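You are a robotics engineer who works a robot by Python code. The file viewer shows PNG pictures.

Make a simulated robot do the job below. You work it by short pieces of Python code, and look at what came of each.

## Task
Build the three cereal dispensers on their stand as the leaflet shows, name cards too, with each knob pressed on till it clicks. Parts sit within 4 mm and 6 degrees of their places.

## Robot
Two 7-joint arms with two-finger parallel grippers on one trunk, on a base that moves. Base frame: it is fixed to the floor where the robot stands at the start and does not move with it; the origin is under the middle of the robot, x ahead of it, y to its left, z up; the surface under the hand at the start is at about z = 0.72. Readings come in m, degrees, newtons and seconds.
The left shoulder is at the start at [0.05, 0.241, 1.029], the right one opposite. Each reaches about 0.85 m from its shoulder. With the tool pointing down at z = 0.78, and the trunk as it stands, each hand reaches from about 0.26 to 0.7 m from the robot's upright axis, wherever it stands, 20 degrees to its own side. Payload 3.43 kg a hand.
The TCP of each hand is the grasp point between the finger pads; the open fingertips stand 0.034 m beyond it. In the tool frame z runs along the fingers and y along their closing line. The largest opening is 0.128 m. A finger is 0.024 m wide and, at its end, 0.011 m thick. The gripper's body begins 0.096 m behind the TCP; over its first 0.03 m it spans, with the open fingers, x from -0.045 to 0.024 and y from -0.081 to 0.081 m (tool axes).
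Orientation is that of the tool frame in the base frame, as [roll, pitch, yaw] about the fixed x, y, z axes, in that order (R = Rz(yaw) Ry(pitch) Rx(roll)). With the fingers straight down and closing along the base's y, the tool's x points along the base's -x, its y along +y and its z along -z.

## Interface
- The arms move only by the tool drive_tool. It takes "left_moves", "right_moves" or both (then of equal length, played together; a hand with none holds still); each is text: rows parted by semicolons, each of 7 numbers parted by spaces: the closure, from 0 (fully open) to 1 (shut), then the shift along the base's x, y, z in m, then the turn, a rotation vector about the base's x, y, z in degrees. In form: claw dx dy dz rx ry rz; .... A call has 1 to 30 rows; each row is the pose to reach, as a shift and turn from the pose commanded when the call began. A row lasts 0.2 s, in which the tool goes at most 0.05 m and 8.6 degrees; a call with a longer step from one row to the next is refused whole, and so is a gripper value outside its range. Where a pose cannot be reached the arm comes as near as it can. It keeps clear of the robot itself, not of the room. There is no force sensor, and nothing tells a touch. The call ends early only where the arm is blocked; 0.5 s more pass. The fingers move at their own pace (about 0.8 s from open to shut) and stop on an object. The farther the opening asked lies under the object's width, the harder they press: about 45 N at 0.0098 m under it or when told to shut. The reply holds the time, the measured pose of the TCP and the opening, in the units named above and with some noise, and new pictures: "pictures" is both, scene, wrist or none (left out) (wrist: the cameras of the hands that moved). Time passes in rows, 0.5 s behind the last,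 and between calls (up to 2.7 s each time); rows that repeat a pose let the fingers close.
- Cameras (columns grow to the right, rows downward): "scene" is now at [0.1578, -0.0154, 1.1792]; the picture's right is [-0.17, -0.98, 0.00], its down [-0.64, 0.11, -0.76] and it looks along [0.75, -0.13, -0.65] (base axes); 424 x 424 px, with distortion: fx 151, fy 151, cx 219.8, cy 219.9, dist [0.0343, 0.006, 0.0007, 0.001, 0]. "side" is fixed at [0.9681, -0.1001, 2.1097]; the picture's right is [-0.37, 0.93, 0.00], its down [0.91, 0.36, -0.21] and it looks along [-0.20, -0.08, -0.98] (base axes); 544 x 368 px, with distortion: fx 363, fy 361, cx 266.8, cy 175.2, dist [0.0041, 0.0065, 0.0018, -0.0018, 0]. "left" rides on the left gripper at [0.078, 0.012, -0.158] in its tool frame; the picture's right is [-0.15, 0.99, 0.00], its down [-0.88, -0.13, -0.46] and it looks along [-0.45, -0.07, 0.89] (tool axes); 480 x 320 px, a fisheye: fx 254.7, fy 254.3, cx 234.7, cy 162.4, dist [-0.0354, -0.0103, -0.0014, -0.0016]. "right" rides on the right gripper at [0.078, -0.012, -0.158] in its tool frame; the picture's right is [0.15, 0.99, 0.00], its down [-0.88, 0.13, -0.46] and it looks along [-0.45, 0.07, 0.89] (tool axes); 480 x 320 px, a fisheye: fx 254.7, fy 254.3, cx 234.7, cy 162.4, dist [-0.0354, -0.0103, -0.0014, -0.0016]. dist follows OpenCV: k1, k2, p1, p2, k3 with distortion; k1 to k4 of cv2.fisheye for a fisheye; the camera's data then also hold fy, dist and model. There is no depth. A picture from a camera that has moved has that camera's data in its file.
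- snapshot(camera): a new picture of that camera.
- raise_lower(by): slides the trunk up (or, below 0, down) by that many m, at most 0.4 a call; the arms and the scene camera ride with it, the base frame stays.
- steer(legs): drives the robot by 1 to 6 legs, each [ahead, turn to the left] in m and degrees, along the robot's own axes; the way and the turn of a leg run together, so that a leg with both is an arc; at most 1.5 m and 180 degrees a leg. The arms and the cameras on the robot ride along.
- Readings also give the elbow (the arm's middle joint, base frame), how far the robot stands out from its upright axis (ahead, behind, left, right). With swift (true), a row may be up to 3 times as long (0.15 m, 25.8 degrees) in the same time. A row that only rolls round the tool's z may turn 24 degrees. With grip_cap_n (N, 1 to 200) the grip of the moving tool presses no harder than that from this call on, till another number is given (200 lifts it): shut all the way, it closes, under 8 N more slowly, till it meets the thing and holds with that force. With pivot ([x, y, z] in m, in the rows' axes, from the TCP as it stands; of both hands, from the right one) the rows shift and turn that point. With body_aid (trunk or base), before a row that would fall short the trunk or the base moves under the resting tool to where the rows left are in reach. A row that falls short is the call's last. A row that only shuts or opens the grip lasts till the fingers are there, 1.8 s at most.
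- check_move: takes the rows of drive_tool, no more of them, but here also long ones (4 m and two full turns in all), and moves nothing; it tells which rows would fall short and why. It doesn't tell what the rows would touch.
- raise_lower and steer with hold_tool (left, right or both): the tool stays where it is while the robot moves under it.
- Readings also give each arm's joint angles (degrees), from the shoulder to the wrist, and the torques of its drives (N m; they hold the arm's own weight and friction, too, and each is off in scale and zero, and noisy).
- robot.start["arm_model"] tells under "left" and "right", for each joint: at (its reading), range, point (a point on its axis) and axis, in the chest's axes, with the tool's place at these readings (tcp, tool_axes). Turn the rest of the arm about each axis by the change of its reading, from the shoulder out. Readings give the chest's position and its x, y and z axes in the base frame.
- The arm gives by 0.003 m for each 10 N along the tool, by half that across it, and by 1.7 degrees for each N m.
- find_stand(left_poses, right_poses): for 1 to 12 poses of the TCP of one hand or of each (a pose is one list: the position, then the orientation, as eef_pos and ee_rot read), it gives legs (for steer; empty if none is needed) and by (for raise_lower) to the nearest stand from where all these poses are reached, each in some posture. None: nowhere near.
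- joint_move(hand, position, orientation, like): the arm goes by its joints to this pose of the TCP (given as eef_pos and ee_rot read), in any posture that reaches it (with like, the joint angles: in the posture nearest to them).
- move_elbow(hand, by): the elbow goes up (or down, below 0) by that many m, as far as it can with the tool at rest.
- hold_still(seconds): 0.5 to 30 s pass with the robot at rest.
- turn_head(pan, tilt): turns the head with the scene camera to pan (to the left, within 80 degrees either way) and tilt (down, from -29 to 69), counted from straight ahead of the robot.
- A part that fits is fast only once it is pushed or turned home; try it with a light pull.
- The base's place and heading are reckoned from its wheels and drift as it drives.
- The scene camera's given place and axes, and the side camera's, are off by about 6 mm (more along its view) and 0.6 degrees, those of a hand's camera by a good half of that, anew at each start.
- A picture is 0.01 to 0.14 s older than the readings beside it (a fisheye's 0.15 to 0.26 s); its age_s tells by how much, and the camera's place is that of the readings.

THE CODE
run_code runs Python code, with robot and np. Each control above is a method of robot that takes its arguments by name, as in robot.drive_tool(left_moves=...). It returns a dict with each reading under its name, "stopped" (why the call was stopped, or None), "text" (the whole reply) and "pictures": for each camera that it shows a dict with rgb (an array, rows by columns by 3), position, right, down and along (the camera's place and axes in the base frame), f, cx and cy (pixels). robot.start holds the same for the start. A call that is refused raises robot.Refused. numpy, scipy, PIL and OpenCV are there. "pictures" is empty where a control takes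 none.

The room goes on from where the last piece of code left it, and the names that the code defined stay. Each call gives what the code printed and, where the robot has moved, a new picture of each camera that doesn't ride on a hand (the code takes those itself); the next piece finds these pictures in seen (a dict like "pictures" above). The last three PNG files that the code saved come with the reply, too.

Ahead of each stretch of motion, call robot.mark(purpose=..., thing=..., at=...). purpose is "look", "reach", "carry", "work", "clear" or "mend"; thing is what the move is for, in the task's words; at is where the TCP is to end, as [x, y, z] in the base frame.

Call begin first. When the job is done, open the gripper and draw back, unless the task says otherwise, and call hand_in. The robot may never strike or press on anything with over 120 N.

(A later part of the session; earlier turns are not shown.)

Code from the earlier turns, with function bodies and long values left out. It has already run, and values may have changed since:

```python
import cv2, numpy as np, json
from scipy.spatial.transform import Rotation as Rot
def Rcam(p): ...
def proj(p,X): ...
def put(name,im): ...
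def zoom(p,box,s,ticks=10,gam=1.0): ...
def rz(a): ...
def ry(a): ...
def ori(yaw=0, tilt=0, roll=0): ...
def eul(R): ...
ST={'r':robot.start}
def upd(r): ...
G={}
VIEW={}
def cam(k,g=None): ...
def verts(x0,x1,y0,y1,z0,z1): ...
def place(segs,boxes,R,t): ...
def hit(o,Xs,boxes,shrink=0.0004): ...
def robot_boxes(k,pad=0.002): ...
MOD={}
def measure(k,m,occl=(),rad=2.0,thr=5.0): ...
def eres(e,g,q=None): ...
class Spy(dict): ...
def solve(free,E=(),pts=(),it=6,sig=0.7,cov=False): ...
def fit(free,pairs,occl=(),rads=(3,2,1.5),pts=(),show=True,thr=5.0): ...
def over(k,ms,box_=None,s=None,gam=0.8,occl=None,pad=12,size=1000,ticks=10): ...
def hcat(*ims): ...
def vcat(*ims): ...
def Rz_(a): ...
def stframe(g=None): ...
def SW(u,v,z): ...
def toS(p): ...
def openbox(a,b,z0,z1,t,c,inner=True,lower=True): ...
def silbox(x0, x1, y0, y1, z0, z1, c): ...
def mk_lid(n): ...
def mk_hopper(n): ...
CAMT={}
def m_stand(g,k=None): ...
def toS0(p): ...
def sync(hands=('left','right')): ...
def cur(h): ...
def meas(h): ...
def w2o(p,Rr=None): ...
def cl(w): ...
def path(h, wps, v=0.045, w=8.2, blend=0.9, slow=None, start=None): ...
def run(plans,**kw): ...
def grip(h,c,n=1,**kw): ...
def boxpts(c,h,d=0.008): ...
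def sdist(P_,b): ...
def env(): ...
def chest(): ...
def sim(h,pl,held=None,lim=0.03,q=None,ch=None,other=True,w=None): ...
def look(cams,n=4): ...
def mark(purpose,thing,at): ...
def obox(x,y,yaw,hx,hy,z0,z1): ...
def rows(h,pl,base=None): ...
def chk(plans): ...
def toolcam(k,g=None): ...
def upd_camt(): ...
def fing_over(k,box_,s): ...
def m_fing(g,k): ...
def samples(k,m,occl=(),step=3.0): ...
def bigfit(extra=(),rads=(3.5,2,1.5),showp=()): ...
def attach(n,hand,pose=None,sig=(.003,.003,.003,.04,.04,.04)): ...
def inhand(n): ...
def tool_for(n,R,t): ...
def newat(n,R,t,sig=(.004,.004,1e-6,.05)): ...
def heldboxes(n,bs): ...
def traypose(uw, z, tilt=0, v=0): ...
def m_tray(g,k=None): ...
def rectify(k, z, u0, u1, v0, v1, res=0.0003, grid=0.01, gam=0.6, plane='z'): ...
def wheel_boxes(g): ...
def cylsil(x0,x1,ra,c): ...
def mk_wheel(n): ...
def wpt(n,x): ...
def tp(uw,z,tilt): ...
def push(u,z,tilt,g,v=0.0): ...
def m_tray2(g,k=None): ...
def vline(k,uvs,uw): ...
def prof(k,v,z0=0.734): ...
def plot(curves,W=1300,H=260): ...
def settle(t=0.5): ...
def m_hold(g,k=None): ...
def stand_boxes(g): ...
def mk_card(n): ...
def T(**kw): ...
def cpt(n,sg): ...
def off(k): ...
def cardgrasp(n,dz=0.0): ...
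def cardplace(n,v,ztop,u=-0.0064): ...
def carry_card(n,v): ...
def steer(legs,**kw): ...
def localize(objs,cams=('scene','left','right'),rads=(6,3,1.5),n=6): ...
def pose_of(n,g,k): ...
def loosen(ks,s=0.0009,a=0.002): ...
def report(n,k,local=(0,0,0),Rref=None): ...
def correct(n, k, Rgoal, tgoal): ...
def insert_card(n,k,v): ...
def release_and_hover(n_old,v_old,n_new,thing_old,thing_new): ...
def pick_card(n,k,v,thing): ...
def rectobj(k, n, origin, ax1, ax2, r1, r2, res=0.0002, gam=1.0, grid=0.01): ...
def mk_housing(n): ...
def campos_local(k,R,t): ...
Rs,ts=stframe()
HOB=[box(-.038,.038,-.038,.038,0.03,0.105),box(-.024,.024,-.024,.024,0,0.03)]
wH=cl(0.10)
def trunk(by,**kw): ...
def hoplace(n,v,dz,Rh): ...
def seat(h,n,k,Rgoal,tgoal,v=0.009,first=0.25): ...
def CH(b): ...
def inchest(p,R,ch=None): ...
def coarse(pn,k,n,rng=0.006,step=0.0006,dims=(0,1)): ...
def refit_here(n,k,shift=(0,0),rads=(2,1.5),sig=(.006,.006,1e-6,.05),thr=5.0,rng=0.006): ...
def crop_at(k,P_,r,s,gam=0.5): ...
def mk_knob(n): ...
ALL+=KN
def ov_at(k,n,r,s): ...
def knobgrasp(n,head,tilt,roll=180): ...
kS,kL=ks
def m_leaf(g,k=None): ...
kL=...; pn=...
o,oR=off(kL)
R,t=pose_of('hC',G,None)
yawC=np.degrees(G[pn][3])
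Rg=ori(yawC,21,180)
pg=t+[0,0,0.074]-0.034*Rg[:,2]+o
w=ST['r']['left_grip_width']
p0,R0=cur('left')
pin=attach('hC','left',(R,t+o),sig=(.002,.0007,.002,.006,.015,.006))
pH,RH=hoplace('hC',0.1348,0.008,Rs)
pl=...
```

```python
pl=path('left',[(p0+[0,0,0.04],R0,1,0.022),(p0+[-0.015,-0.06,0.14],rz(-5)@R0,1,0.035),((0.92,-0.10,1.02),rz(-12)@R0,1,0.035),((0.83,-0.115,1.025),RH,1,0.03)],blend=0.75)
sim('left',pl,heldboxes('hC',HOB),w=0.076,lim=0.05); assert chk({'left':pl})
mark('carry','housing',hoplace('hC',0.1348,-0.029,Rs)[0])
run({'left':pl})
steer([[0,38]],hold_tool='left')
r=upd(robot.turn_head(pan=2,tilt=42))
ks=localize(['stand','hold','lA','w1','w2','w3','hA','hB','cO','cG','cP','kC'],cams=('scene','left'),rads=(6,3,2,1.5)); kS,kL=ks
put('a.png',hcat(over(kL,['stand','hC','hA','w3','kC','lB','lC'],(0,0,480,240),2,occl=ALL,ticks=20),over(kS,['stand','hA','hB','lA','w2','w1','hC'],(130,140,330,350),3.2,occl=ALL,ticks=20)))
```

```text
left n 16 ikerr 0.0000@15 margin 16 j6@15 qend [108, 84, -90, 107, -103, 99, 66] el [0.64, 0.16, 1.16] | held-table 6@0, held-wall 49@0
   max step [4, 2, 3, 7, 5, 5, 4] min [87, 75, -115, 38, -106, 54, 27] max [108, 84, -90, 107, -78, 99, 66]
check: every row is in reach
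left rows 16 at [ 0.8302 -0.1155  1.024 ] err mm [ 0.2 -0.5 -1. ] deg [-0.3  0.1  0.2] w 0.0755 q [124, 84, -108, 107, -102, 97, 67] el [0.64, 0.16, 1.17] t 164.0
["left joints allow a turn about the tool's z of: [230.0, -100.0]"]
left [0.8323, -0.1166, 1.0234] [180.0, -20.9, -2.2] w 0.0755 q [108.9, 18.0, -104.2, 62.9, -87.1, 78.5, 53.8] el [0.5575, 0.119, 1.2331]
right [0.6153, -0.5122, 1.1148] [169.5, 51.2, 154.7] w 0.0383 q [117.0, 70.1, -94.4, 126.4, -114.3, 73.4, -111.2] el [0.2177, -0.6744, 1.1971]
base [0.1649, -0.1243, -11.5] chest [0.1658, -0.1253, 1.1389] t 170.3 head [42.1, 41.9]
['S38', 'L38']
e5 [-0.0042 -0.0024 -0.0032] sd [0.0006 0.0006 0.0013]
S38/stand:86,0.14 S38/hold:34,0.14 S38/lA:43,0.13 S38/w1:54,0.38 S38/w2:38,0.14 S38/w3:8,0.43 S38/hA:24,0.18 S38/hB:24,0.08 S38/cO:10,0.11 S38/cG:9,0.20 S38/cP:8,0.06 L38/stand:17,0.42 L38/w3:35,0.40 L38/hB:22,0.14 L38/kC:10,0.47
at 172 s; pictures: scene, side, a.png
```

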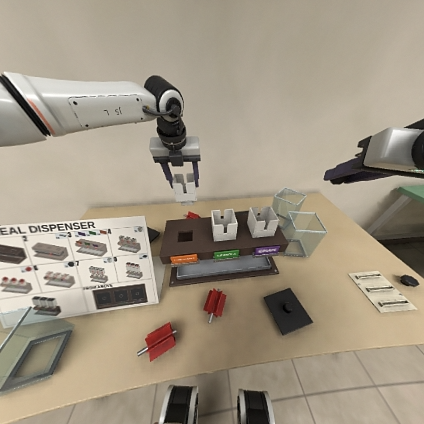

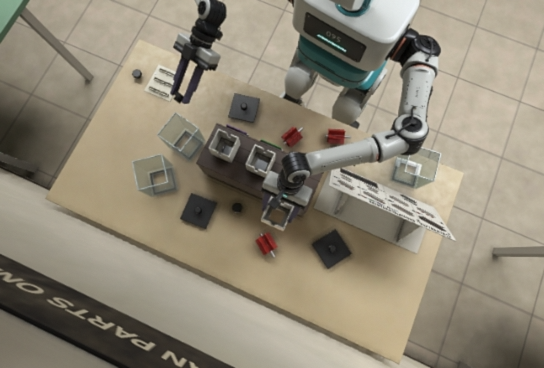

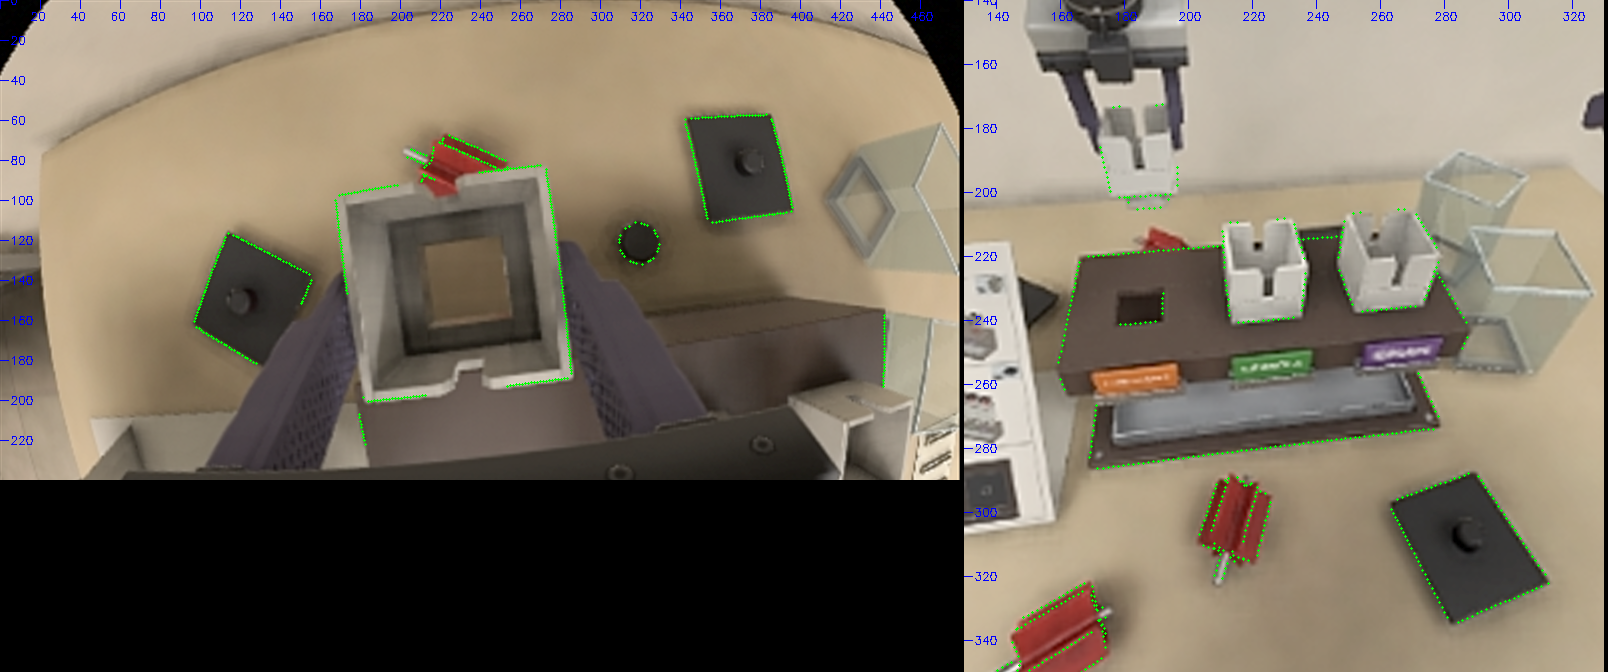

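```python
def m_stand(g,k=None):
    zt,W,D,zf,ub,zb=g['std']; uh,ah,pt=g['hole']; zT=g['zT'][0]
    c=toS0(VIEW[k]['p']['position']) if k else np.array([-1,0,2.]); s=[]
    for sg in(1,-1):
        if c[1]*sg<0.20:
            s+=[((0,sg*W,zt),(D,sg*W,zt))]
            if c[0]<0: s+=[((0,sg*W,zf),(0,sg*W,zt))]
        if c[0]<0.1:
            z=zT if c[1]*sg>0.21 else zb
            s.append(((ub,sg*W,z),(D-0.02,sg*W,z)))
    if c[0]<0.16: s+=[((D,-W,zt),(D,W,zt))]
    if c[0]<0.0: s+=[((ub,-W,zT),(ub,W,zT))]
    if c[0]>0.005: s+=[((0,-W,zt),(0,-.19,zt)),((0,-.085,zt),(0,-.05,zt)),((0,.05,zt),(0,.085,zt)),((0,.19,zt),(0,W,zt))]
    for v in(-1,0,1):
        v0=v*0.134; vv=v*pt
        if c[0]<0.04: s.append(((uh-ah,vv-ah,zt),(uh-ah,vv+ah,zt)))
        if c[0]>0.11: s.append(((uh+ah,vv-ah,zt),(uh+ah,vv+ah,zt)))
        if c[1]<v0-0.03: s.append(((uh-ah,vv-ah,zt),(uh+ah,vv-ah,zt)))
        if c[1]>v0+0.03: s.append(((uh-ah,vv+ah,zt),(uh+ah,vv+ah,zt)))
    return place(s,stand_boxes(g),*stframe(g))
MOD['stand']=m_stand
pH,RH=hoplace('hC',0.1348,0.008,Rs)
pl=path('left',[(pH+[0.012,0,0.022],RH,1,0.035),(pH,RH,1,0.015)],blend=0.75)
sim('left',pl,heldboxes('hC',HOB),w=0.076,lim=0.04); assert chk({'left':pl})
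run({'left':pl+[pl[-1]]})
ks=look(['left','scene','side','right'],6); kL,kS,kD,kR=ks; loosen(ks)
coarse(pin,kL,'hC',0.004)
E=fit([pin]+['v_'+k for k in ks],[(k,m) for k in ks[:3] for m in('hC','stand')]+[(kL,'hA'),(kS,'hA'),(kS,'hB'),(kL,'cO'),(kL,'cG')],ALL+['leaf'],rads=(3,2,1.5))
report('hC',kL); print(off(kL)[0])
put('a.png',hcat(over(kL,['hC','hA','stand'],(110,30,400,240),3.6,occl=ALL),over(kS,['hC','stand'],(160,190,215,255),9,occl=ALL)))
```

```text
left n 8 ikerr 0.0000@7 margin 33 j6@4 qend [113, 33, -103, 107, -93, 81, 83] el [0.54, 0.2, 1.24] | held-stand 8@7
   max step [2, 4, 0, 10, 1, 1, 6] min [109, 18, -104, 63, -93, 78, 54] max [114, 33, -103, 107, -87, 82, 83]
check: every row is in reach
left rows 9 at [ 0.6797 -0.0985  0.9965] err mm [-0.5  2.6  1.7] deg [ 0.   0.1 -0.1] w 0.0755 q [115, 32, -106, 107, -91, 79, 83] el [0.53, 0.2, 1.25] t 173.6
["left joints allow a turn about the tool's z of: [250.0, -90.0]"]
['L39', 'S39', 'D39', 'R39']
coarse [-0.0004  0.0002]
in24_hC [ 0.0004  0.0001 -0.001   0.0013  0.0034 -0.0007] sd [0.0007 0.0004 0.0004 0.0041 0.0082 0.0028]
L39/hC:72,0.16 L39/stand:135,0.16 S39/hC:19,0.17 S39/stand:75,0.11 D39/hC:14,0.14 D39/stand:32,0.07 L39/hA:72,0.44 S39/hA:24,0.15 S39/hB:24,0.07 L39/cO:25,0.79 L39/cG:11,0.59
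hC in stand frame [0.0751 0.1372 0.892 ] rot [-0.01  0.13  0.07]
[ 0.0003 -0.0027 -0.0019]
at 174 s; pictures: scene, side, a.png
```

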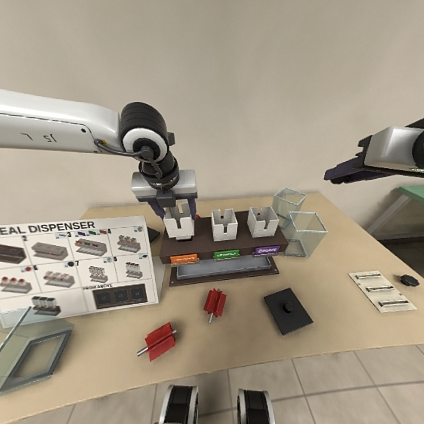

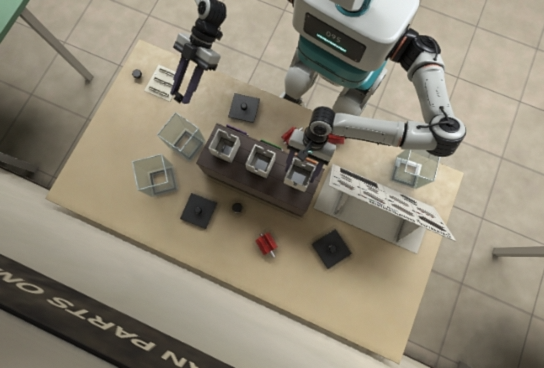

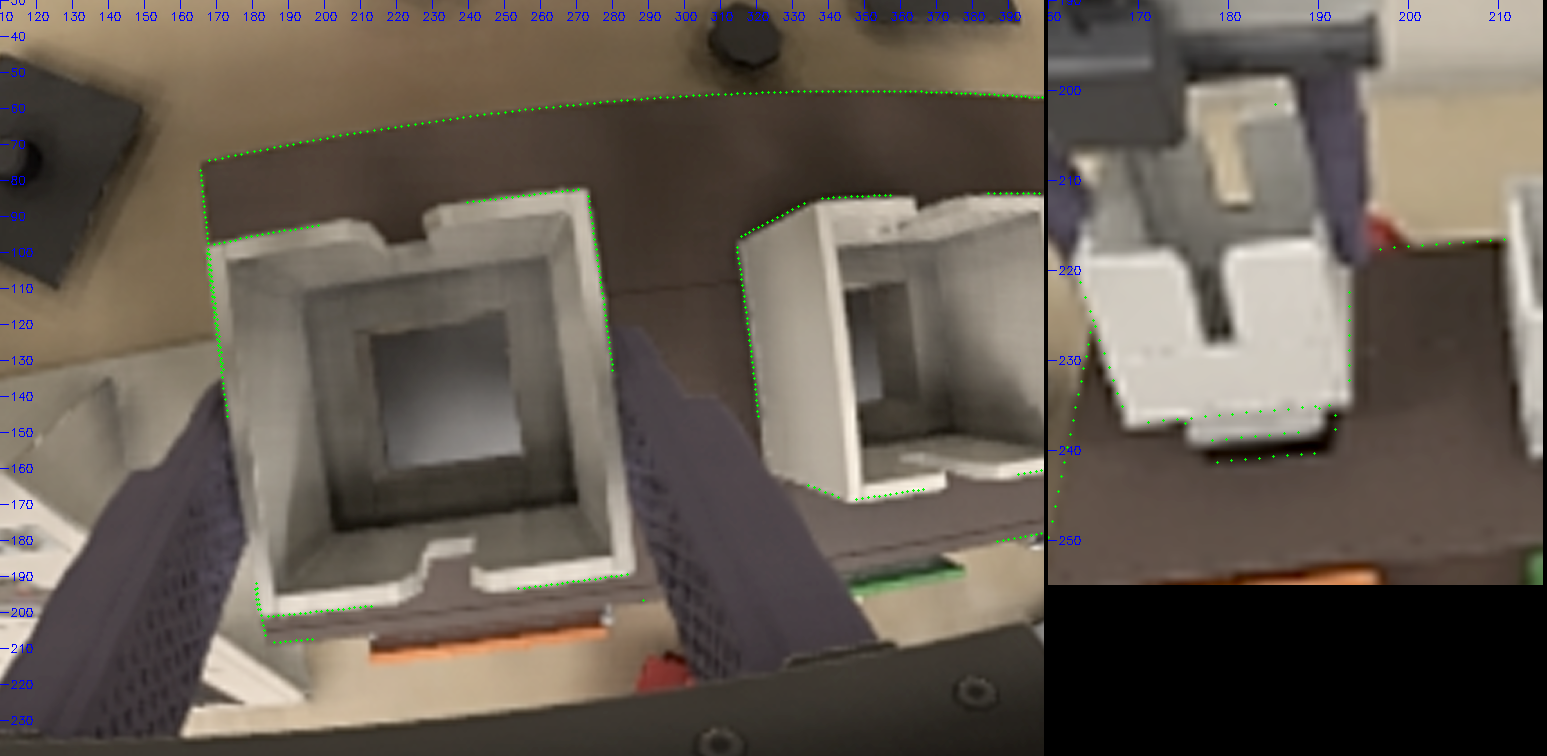

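```python
pl=seat('left','hC',kL,Rs,SW(G['hole'][0],0.1348,G['std'][0]-0.0287))
run({'left':pl+[pl[-1]]})
ks=look(['left','scene'],6); kL,kS=ks; loosen(ks)
put('a.png',hcat(over(kL,['hC','hA','stand'],(110,30,400,240),2.6,occl=ALL),over(kS,['hC','stand'],(160,195,215,255),9,occl=ALL)))
put('b.png',hcat(zoom(VIEW['L36']['p'],(310,65,425,155),7,10,0.8),zoom(VIEW['R8']['p'],(140,0,250,125),5,10,0.8)))
```

```text
shift [ 0.0007 -0.0025 -0.0397] turn [ 0.01 -0.13 -0.07]
left rows 8 at [ 0.6804 -0.1029  0.9574] err mm [-0.5  0.7  2.3] deg [-0.1  0.5 -0.3] w 0.0755 q [111, 32, -108, 107, -96, 76, 85] el [0.55, 0.19, 1.23] t 175.3
["left joints allow a turn about the tool's z of: [250.0, -90.0]"]
['L40', 'S40']
at 175 s; pictures: scene, side, a.png, b.png
```

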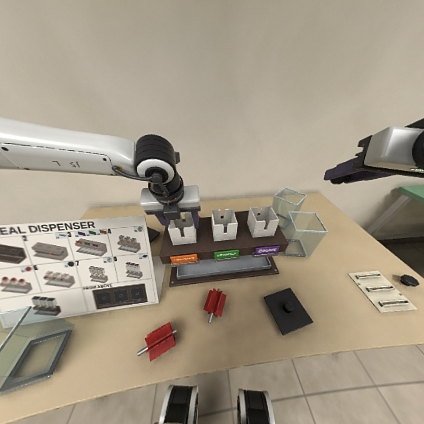

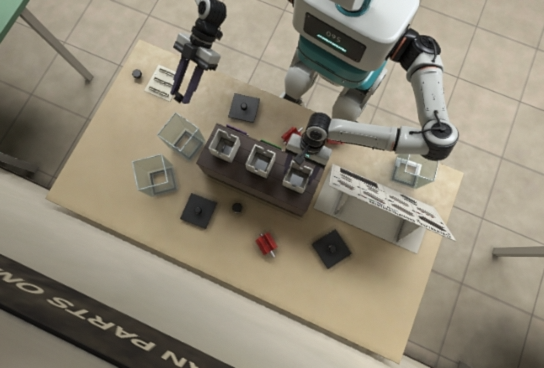

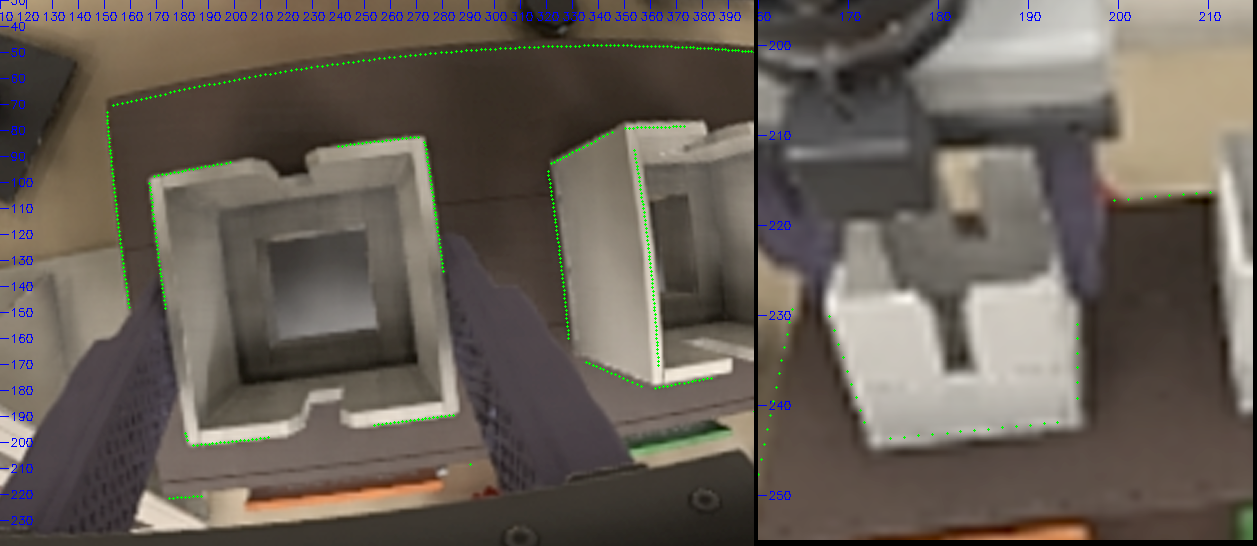

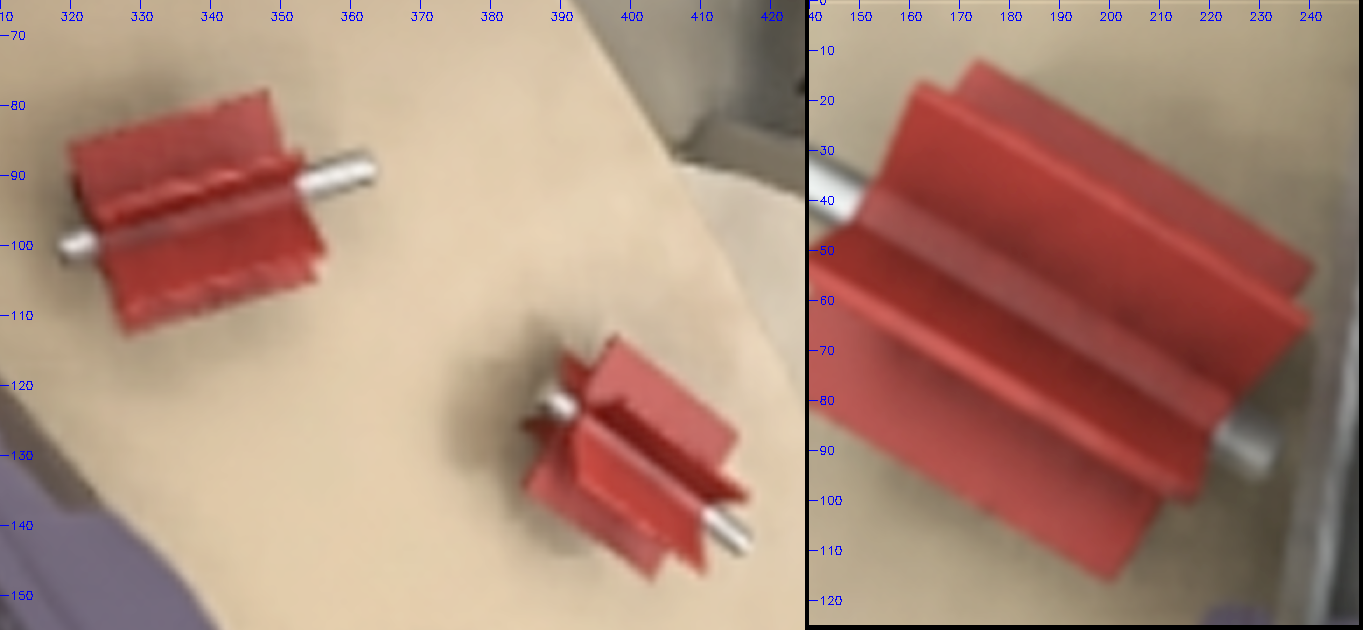

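```python
import os
import inspect
print([k for k in VIEW])
ks=look(['scene','side','left','right'],4)
put('a.png',cv2.resize(VIEW[ks[0]]['p']['rgb'],None,fx=2.4,fy=2.4,interpolation=cv2.INTER_CUBIC))
put('b.png',cv2.resize(VIEW[ks[1]]['p']['rgb'],None,fx=2.4,fy=2.4,interpolation=cv2.INTER_CUBIC))
put('c.png',hcat(*[cv2.resize(VIEW[k]['p']['rgb'],None,fx=1.6,fy=1.6,interpolation=cv2.INTER_CUBIC) for k in ks[2:]]))
print(sorted(os.listdir('.')))
```

```text
['S0', 'D0', 'L0', 'R0', 'S1', 'D1', 'L1', 'R1', 'R2', 'L2', 'S2', 'D2', 'R3', 'S3', 'D3', 'R4', 'S4', 'D4', 'R5', 'L5', 'S5', 'D5', 'R6', 'L6', 'S6', 'D6', 'R7', 'L7', 'S7', 'D7', 'R8', 'L8', 'S8', 'D8', 'R9', 'L9', 'S9', 'D9', 'R10', 'L10', 'S10', 'R11', 'L11', 'S11', 'R12', 'L12', 'S12', 'R13', 'R14', 'S15', 'L15', 'R15', 'R16', 'L16', 'S16', 'R17', 'L17', 'R18', 'L18', 'R19', 'L19', 'S19', 'R20', 'S20', 'R21', 'R22', 'L22', 'S22', 'R23', 'S23', 'R24', 'S24', 'R25', 'S25', 'D25', 'R26', 'S26', 'R27', 'L27', 'S27', 'D27', 'R28', 'L28', 'S28', 'S29', 'L29', 'R29', 'R30', 'D30', 'R31', 'S31', 'D31', 'R32', 'S32', 'R33', 'S33', 'R34', 'R35', 'D35', 'S36', 'L36', 'L37', 'S38', 'L38', 'L39', 'S39', 'D39', 'R39', 'L40', 'S40']
['S41', 'D41', 'L41', 'R41']
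['.link', '.mark', '.new', '.shown', 'a.png', 'b.png', 'c.png', 'lib1.py', 'lib2.py', 'lib3.py', 'now.json', 'pics', 'printed.txt']
at 175 s; pictures: a.png, b.png, c.png
```

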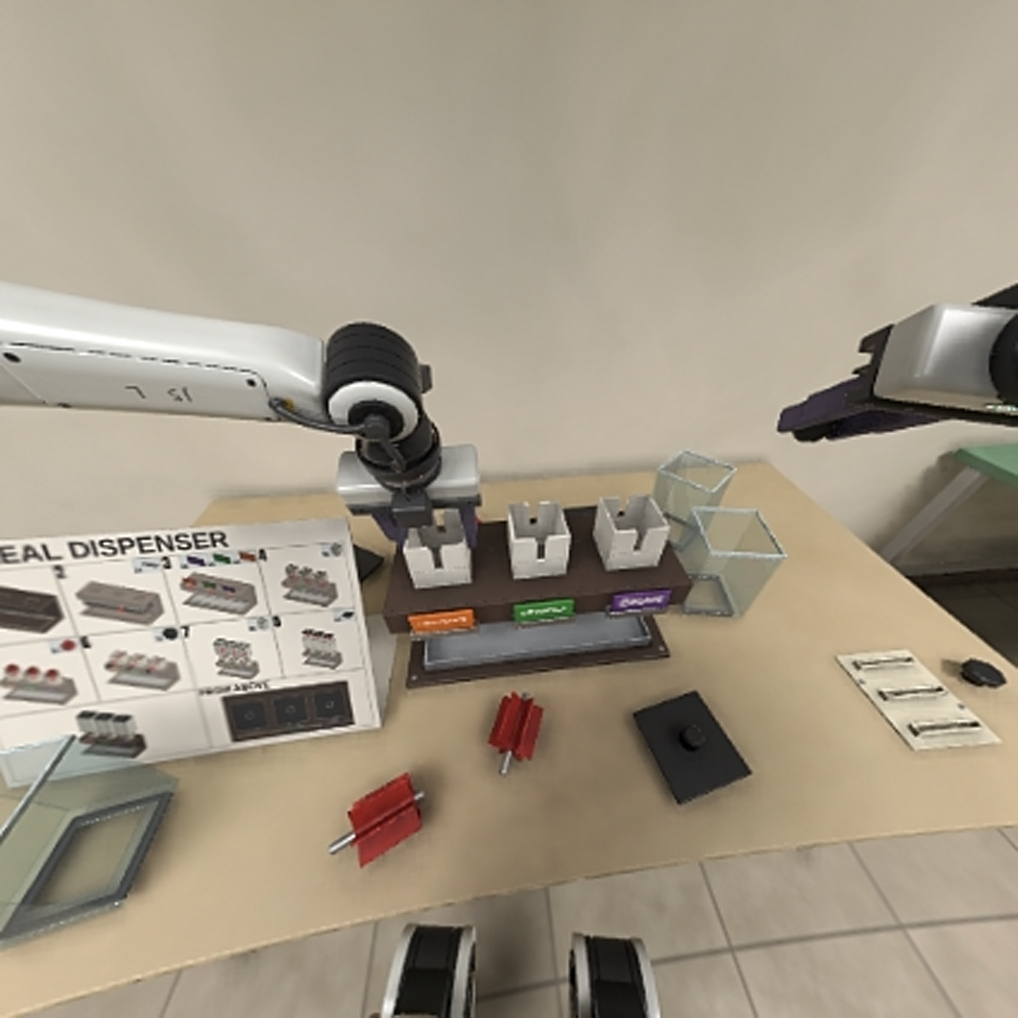

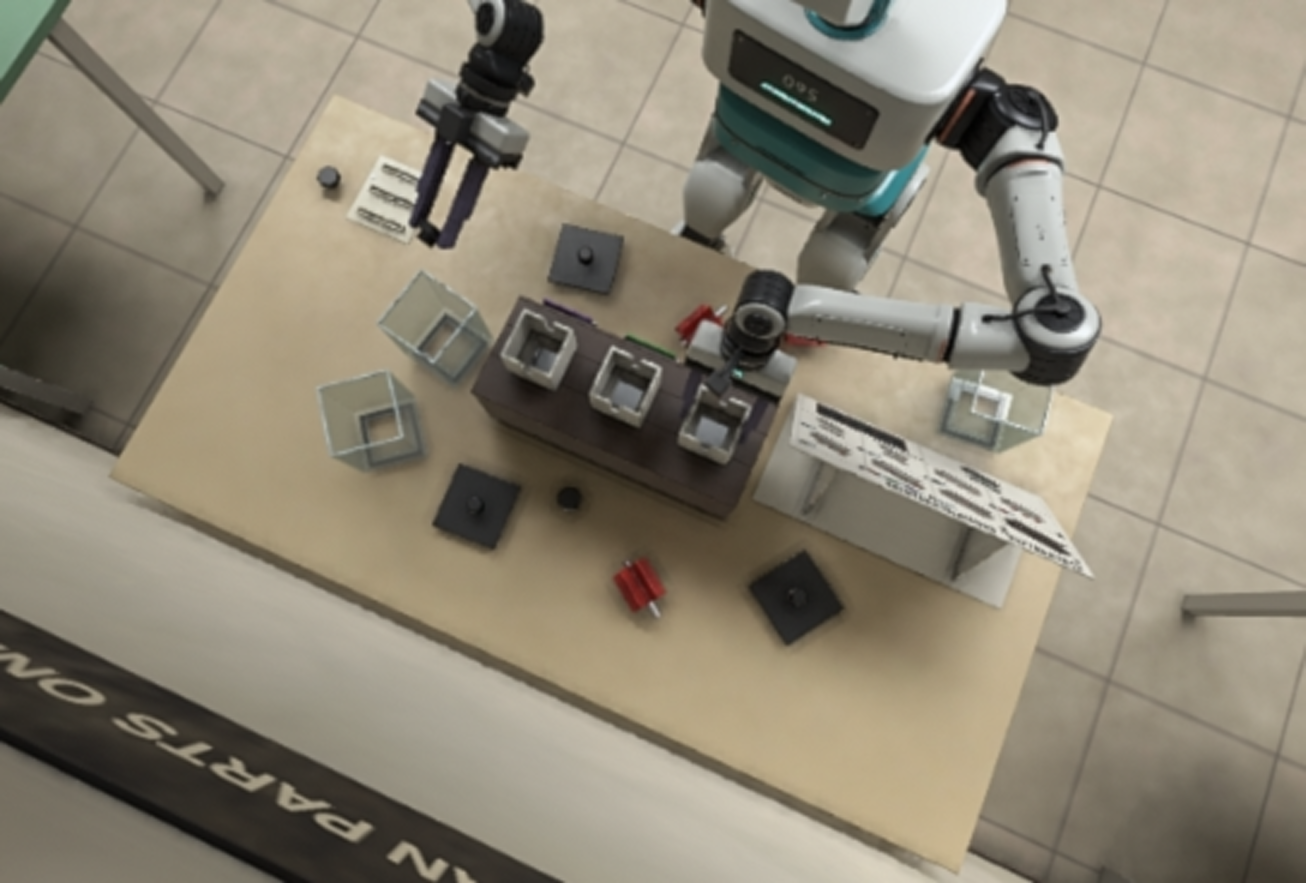

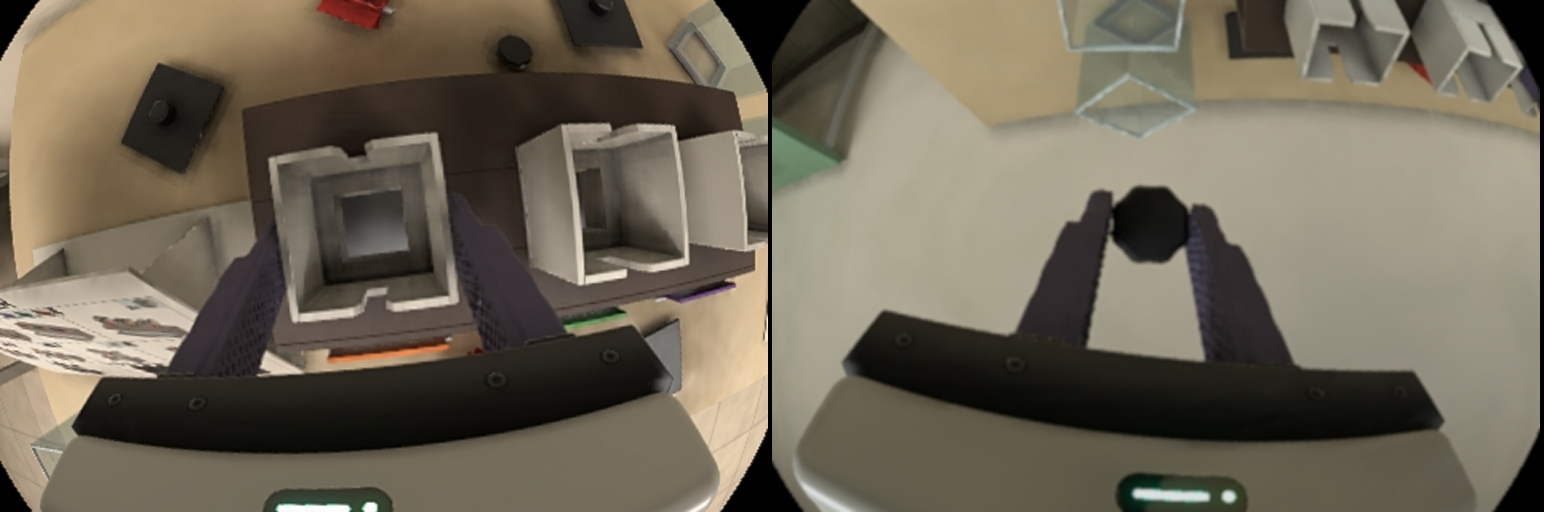

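```python
segs,bx=MOD['leaf'](G,None)
TL,TR,BR=G['p_lfTL'],G['p_lfTR'],G['p_lfBR']
cen=(TL+BR)/2
res=[]
for k,v in VIEW.items():
    q=cam(k); P_=np.array([TL,TR,BR,TL+BR-TR]); 
    if ((cen-q['position'])@q['along'])<0.05: continue
    uv=proj(q,P_); H,W=q['rgb'].shape[:2]
    c=proj(q,cen[None])[0]
    if not(0<c[0]<W and 0<c[1]<H): continue
    res.append((cv2.contourArea(uv.astype(np.float32)),k))
res.sort(reverse=True); print(res[:12])
def leafrect(k,res=0.0003):
    ax=(TR-TL); W=np.linalg.norm(ax); ax=ax/W; ay=BR-TR; H=np.linalg.norm(ay); ay=ay/H
    uu,vv=np.meshgrid(np.arange(0,W,res),np.arange(0,H,res))
    P_=TL+uu[...,None]*ax+vv[...,None]*ay
    uv=proj(cam(k),P_.reshape(-1,3)).reshape(*uu.shape,2).astype(np.float32)
    return np.clip(cv2.remap(VIEW[k]['img'],uv[...,0],uv[...,1],cv2.INTER_CUBIC),0,255).astype(np.uint8)
for nm,(a,k) in zip('abc',res[:3]): put(nm+'.png',leafrect(k))
```

```text
[(41703.59683773102, 'L5'), (41655.42821407493, 'L6'), (41648.62279821027, 'L10'), (41629.65572741517, 'L11'), (41628.91156049946, 'L8'), (41628.81041481564, 'L7'), (41628.44062084862, 'L9'), (41621.582876575936, 'L2'), (41588.1625674438, 'L12'), (41550.26204520909, 'L28'), (41544.18841000201, 'L15'), (41538.933939873416, 'L18')]
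at 175 s; pictures: a.png, b.png, c.png
```

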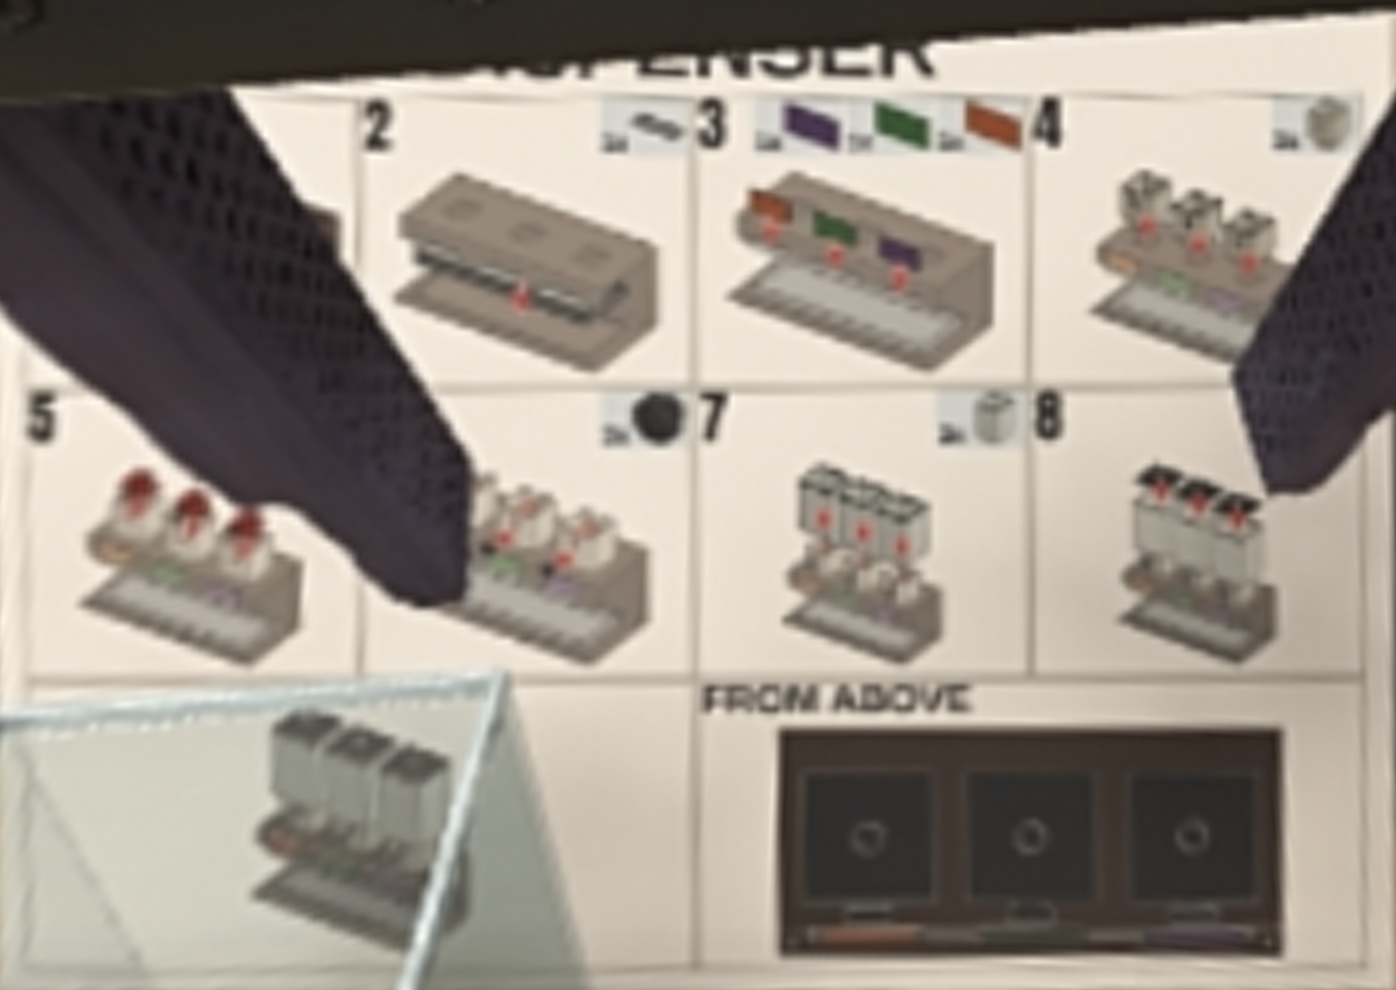

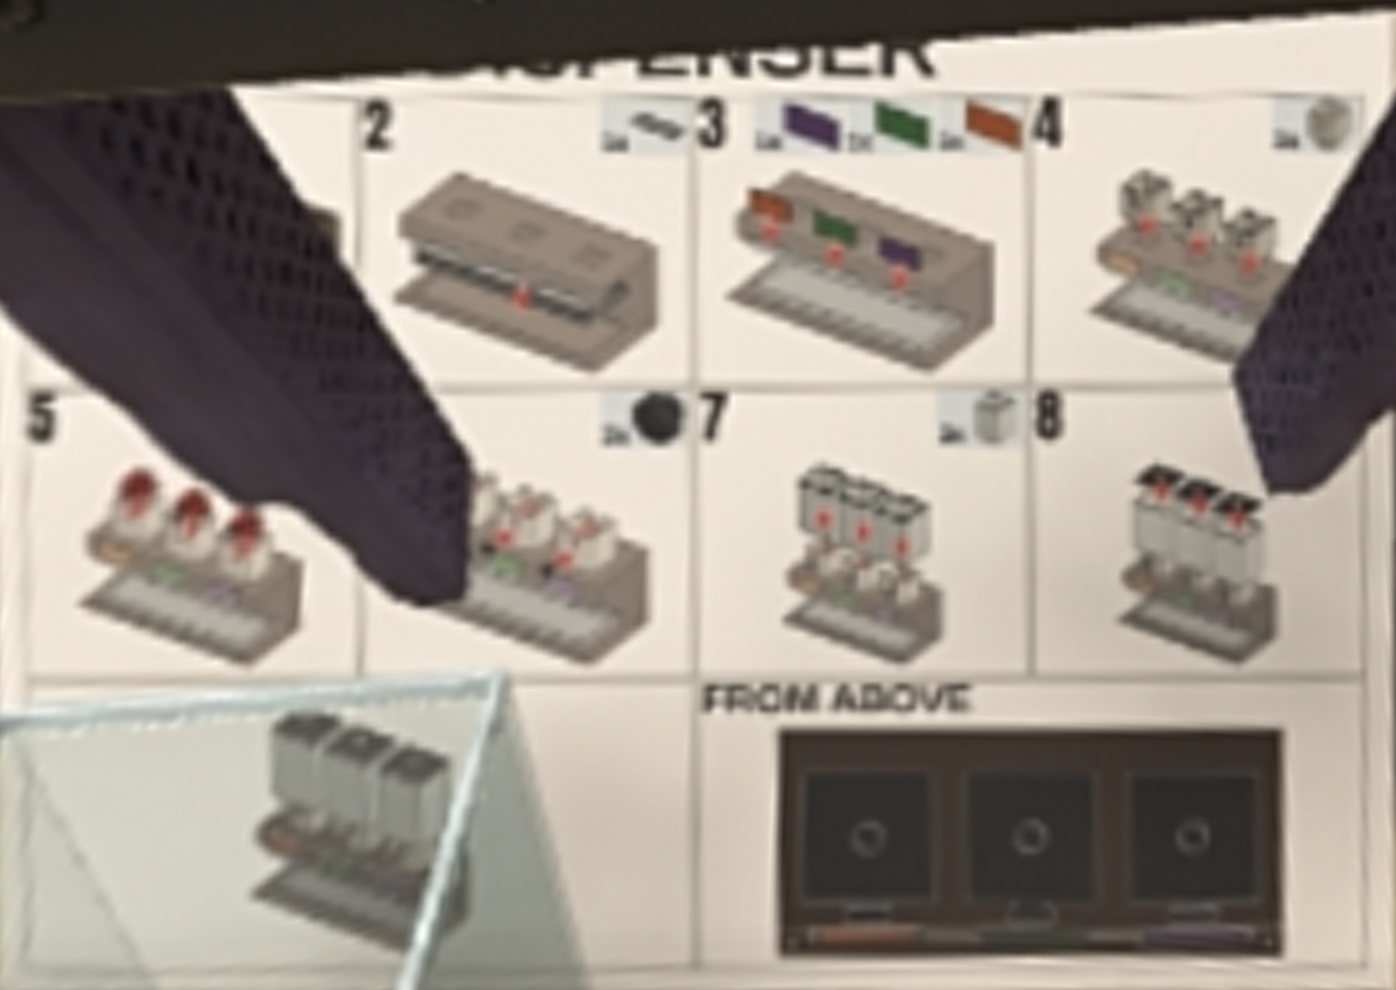

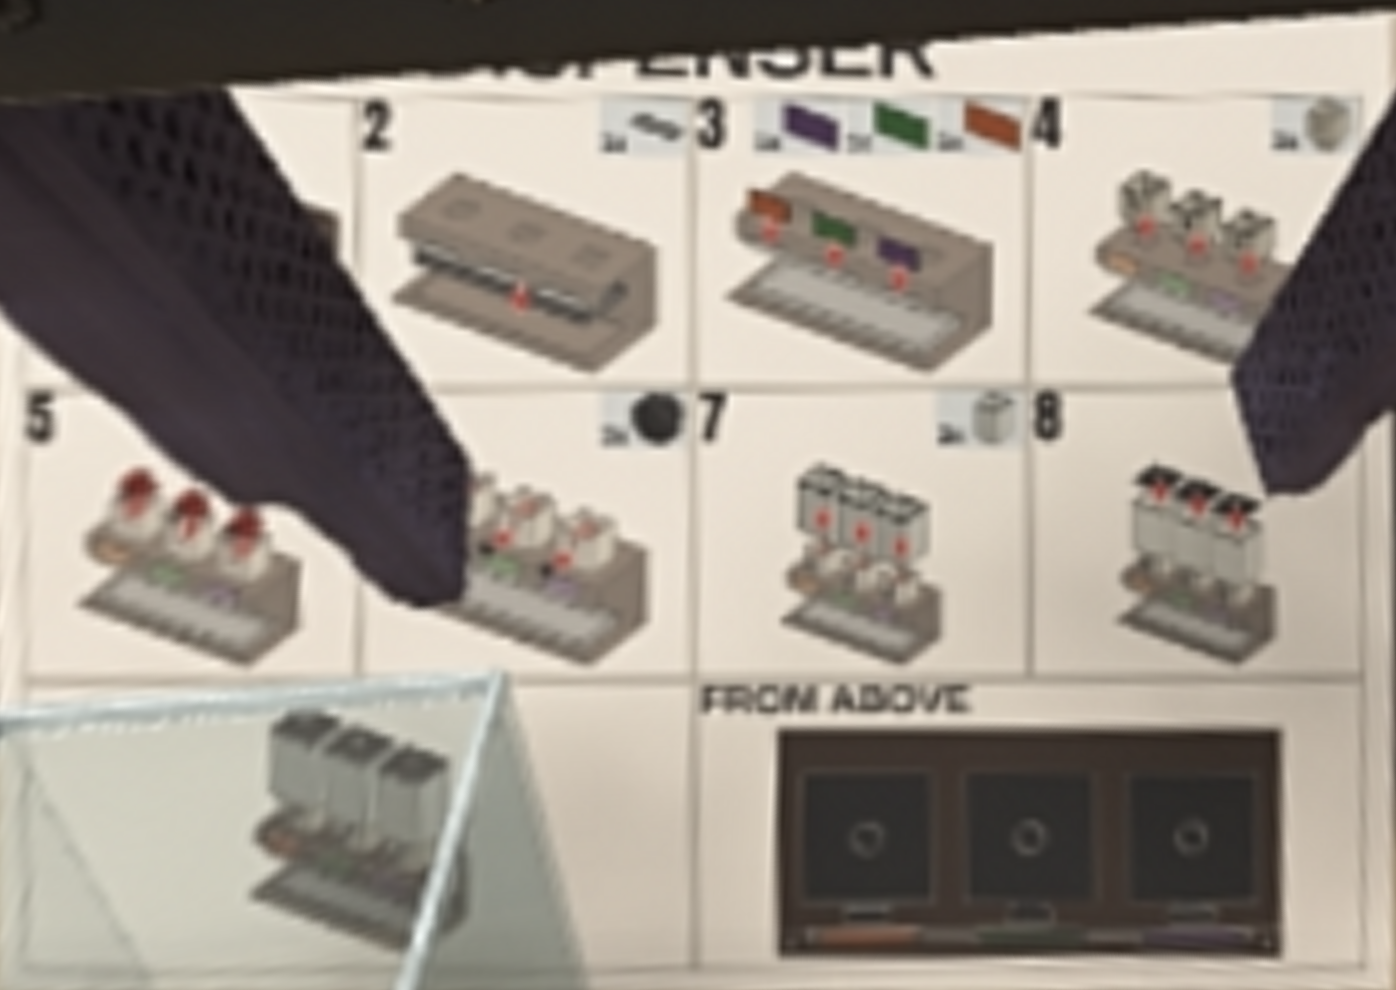

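```python
def rect_tool(k,hand,x,yr,zr,res=0.00015,gam=0.5):
    p,R=toolcam(k)[:2] if False else (None,None)
    q=cam(k); Rm=Rot.from_rotvec(G['c_'+hand][3:]).as_matrix(); Rc0,pc0=CAMT[hand]
    Rct=Rm@Rc0; pct=pc0+Rc0.T@G['c_'+hand][:3]; R=Rcam(q).T@Rct; p=q['position']-R@pct
    yy,zz=np.meshgrid(np.arange(*yr,res),np.arange(*zr,res)[::-1])
    P_=np.stack([np.full_like(yy,x),yy,zz],-1).reshape(-1,3)@R.T+p
    uv=proj(q,P_).reshape(*yy.shape,2).astype(np.float32)
    im=np.clip(cv2.remap(VIEW[k]['img'],uv[...,0],uv[...,1],cv2.INTER_CUBIC),0,255); im=(255*(im/255)**gam).astype(np.uint8)
    for y in np.arange(np.ceil(yr[0]*100),yr[1]*100):
        c=int((y/100-yr[0])/res); cv2.line(im,(c,0),(c,im.shape[0]),(0,255,0),1); cv2.putText(im,'%d'%(y*10),(c+2,12),0,0.4,(255,255,0))
    for z in np.arange(np.ceil(zr[0]*100),zr[1]*100):
        c=im.shape[0]-1-int((z/100-zr[0])/res); cv2.line(im,(0,c),(im.shape[1],c),(0,255,0),1); cv2.putText(im,'%d'%(z*10),(2,c-2),0,0.4,(255,255,0))
    return im
put('a.png',rect_tool('R41','right',0.012,(-0.055,0.055),(-0.07,0.045)))
put('b.png',hcat(crop_at('S41',pose_of('w1',G,None)[1],30,10),crop_at('S41',pose_of('w2',G,None)[1],30,10)))
print(VIEW['R41']['r']['right_grip_width'])
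res=[]
for k,v in VIEW.items():
    q=cam(k)
    for n in('w1','w2','w3'):
        t=pose_of(n,G,None)[1]; d=t-q['position']; uv=proj(q,t[None])[0]; H,W=q['rgb'].shape[:2]
        if d@q['along']>0.05 and 20<uv[0]<W-20 and 20<uv[1]<H-20 and not hit(q['position'],t[None],robot_boxes(k))[0]: res.append((round(np.linalg.norm(d)/q['f']*1000,2),k,n))
print(sorted(res)[:20])
```

```text
0.0383
[(np.float64(0.6), 'R10', 'w2'), (np.float64(0.6), 'R11', 'w2'), (np.float64(0.6), 'R12', 'w2'), (np.float64(0.6), 'R9', 'w2'), (np.float64(0.76), 'R6', 'w2'), (np.float64(0.76), 'R8', 'w2'), (np.float64(0.77), 'R7', 'w2'), (np.float64(1.09), 'R5', 'w2'), (np.float64(1.23), 'R20', 'w2'), (np.float64(1.24), 'R17', 'w2'), (np.float64(1.3), 'R19', 'w2'), (np.float64(1.32), 'R16', 'w2'), (np.float64(1.43), 'R23', 'w2'), (np.float64(1.5), 'R22', 'w2'), (np.float64(1.52), 'R20', 'w1'), (np.float64(1.58), 'R19', 'w1'), (np.float64(1.8), 'L38', 'w3'), (np.float64(1.82), 'R10', 'w3'), (np.float64(1.82), 'R11', 'w3'), (np.float64(1.82), 'R12', 'w3')]
at 175 s; pictures: a.png, b.png
```

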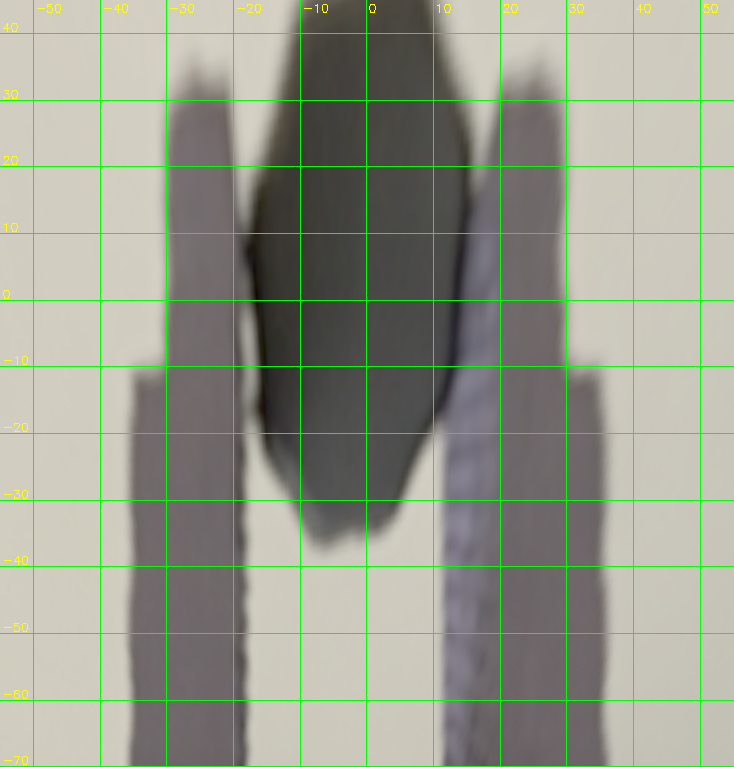

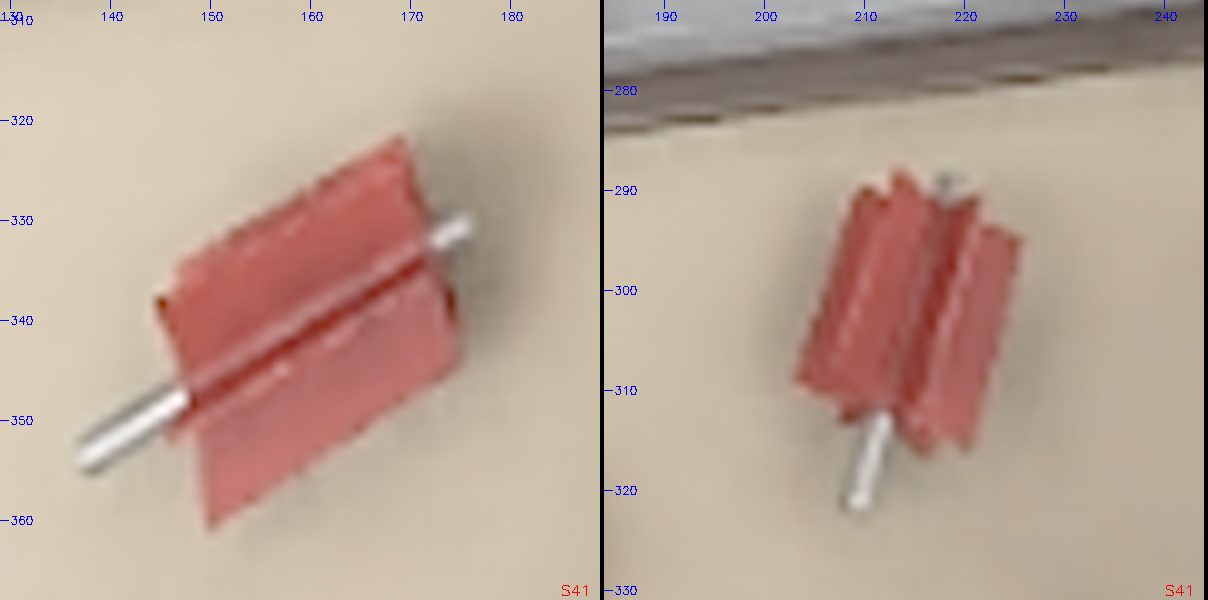

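```python
t=pose_of('w2',G,None)[1]
put('a.png',crop_at('R10',t,110,5,0.8))
put('b.png',crop_at('R7',t,90,6,0.8))
put('c.png',over('R10',['w2'],s=6))
```

```text
at 175 s; pictures: a.png, b.png, c.png
```

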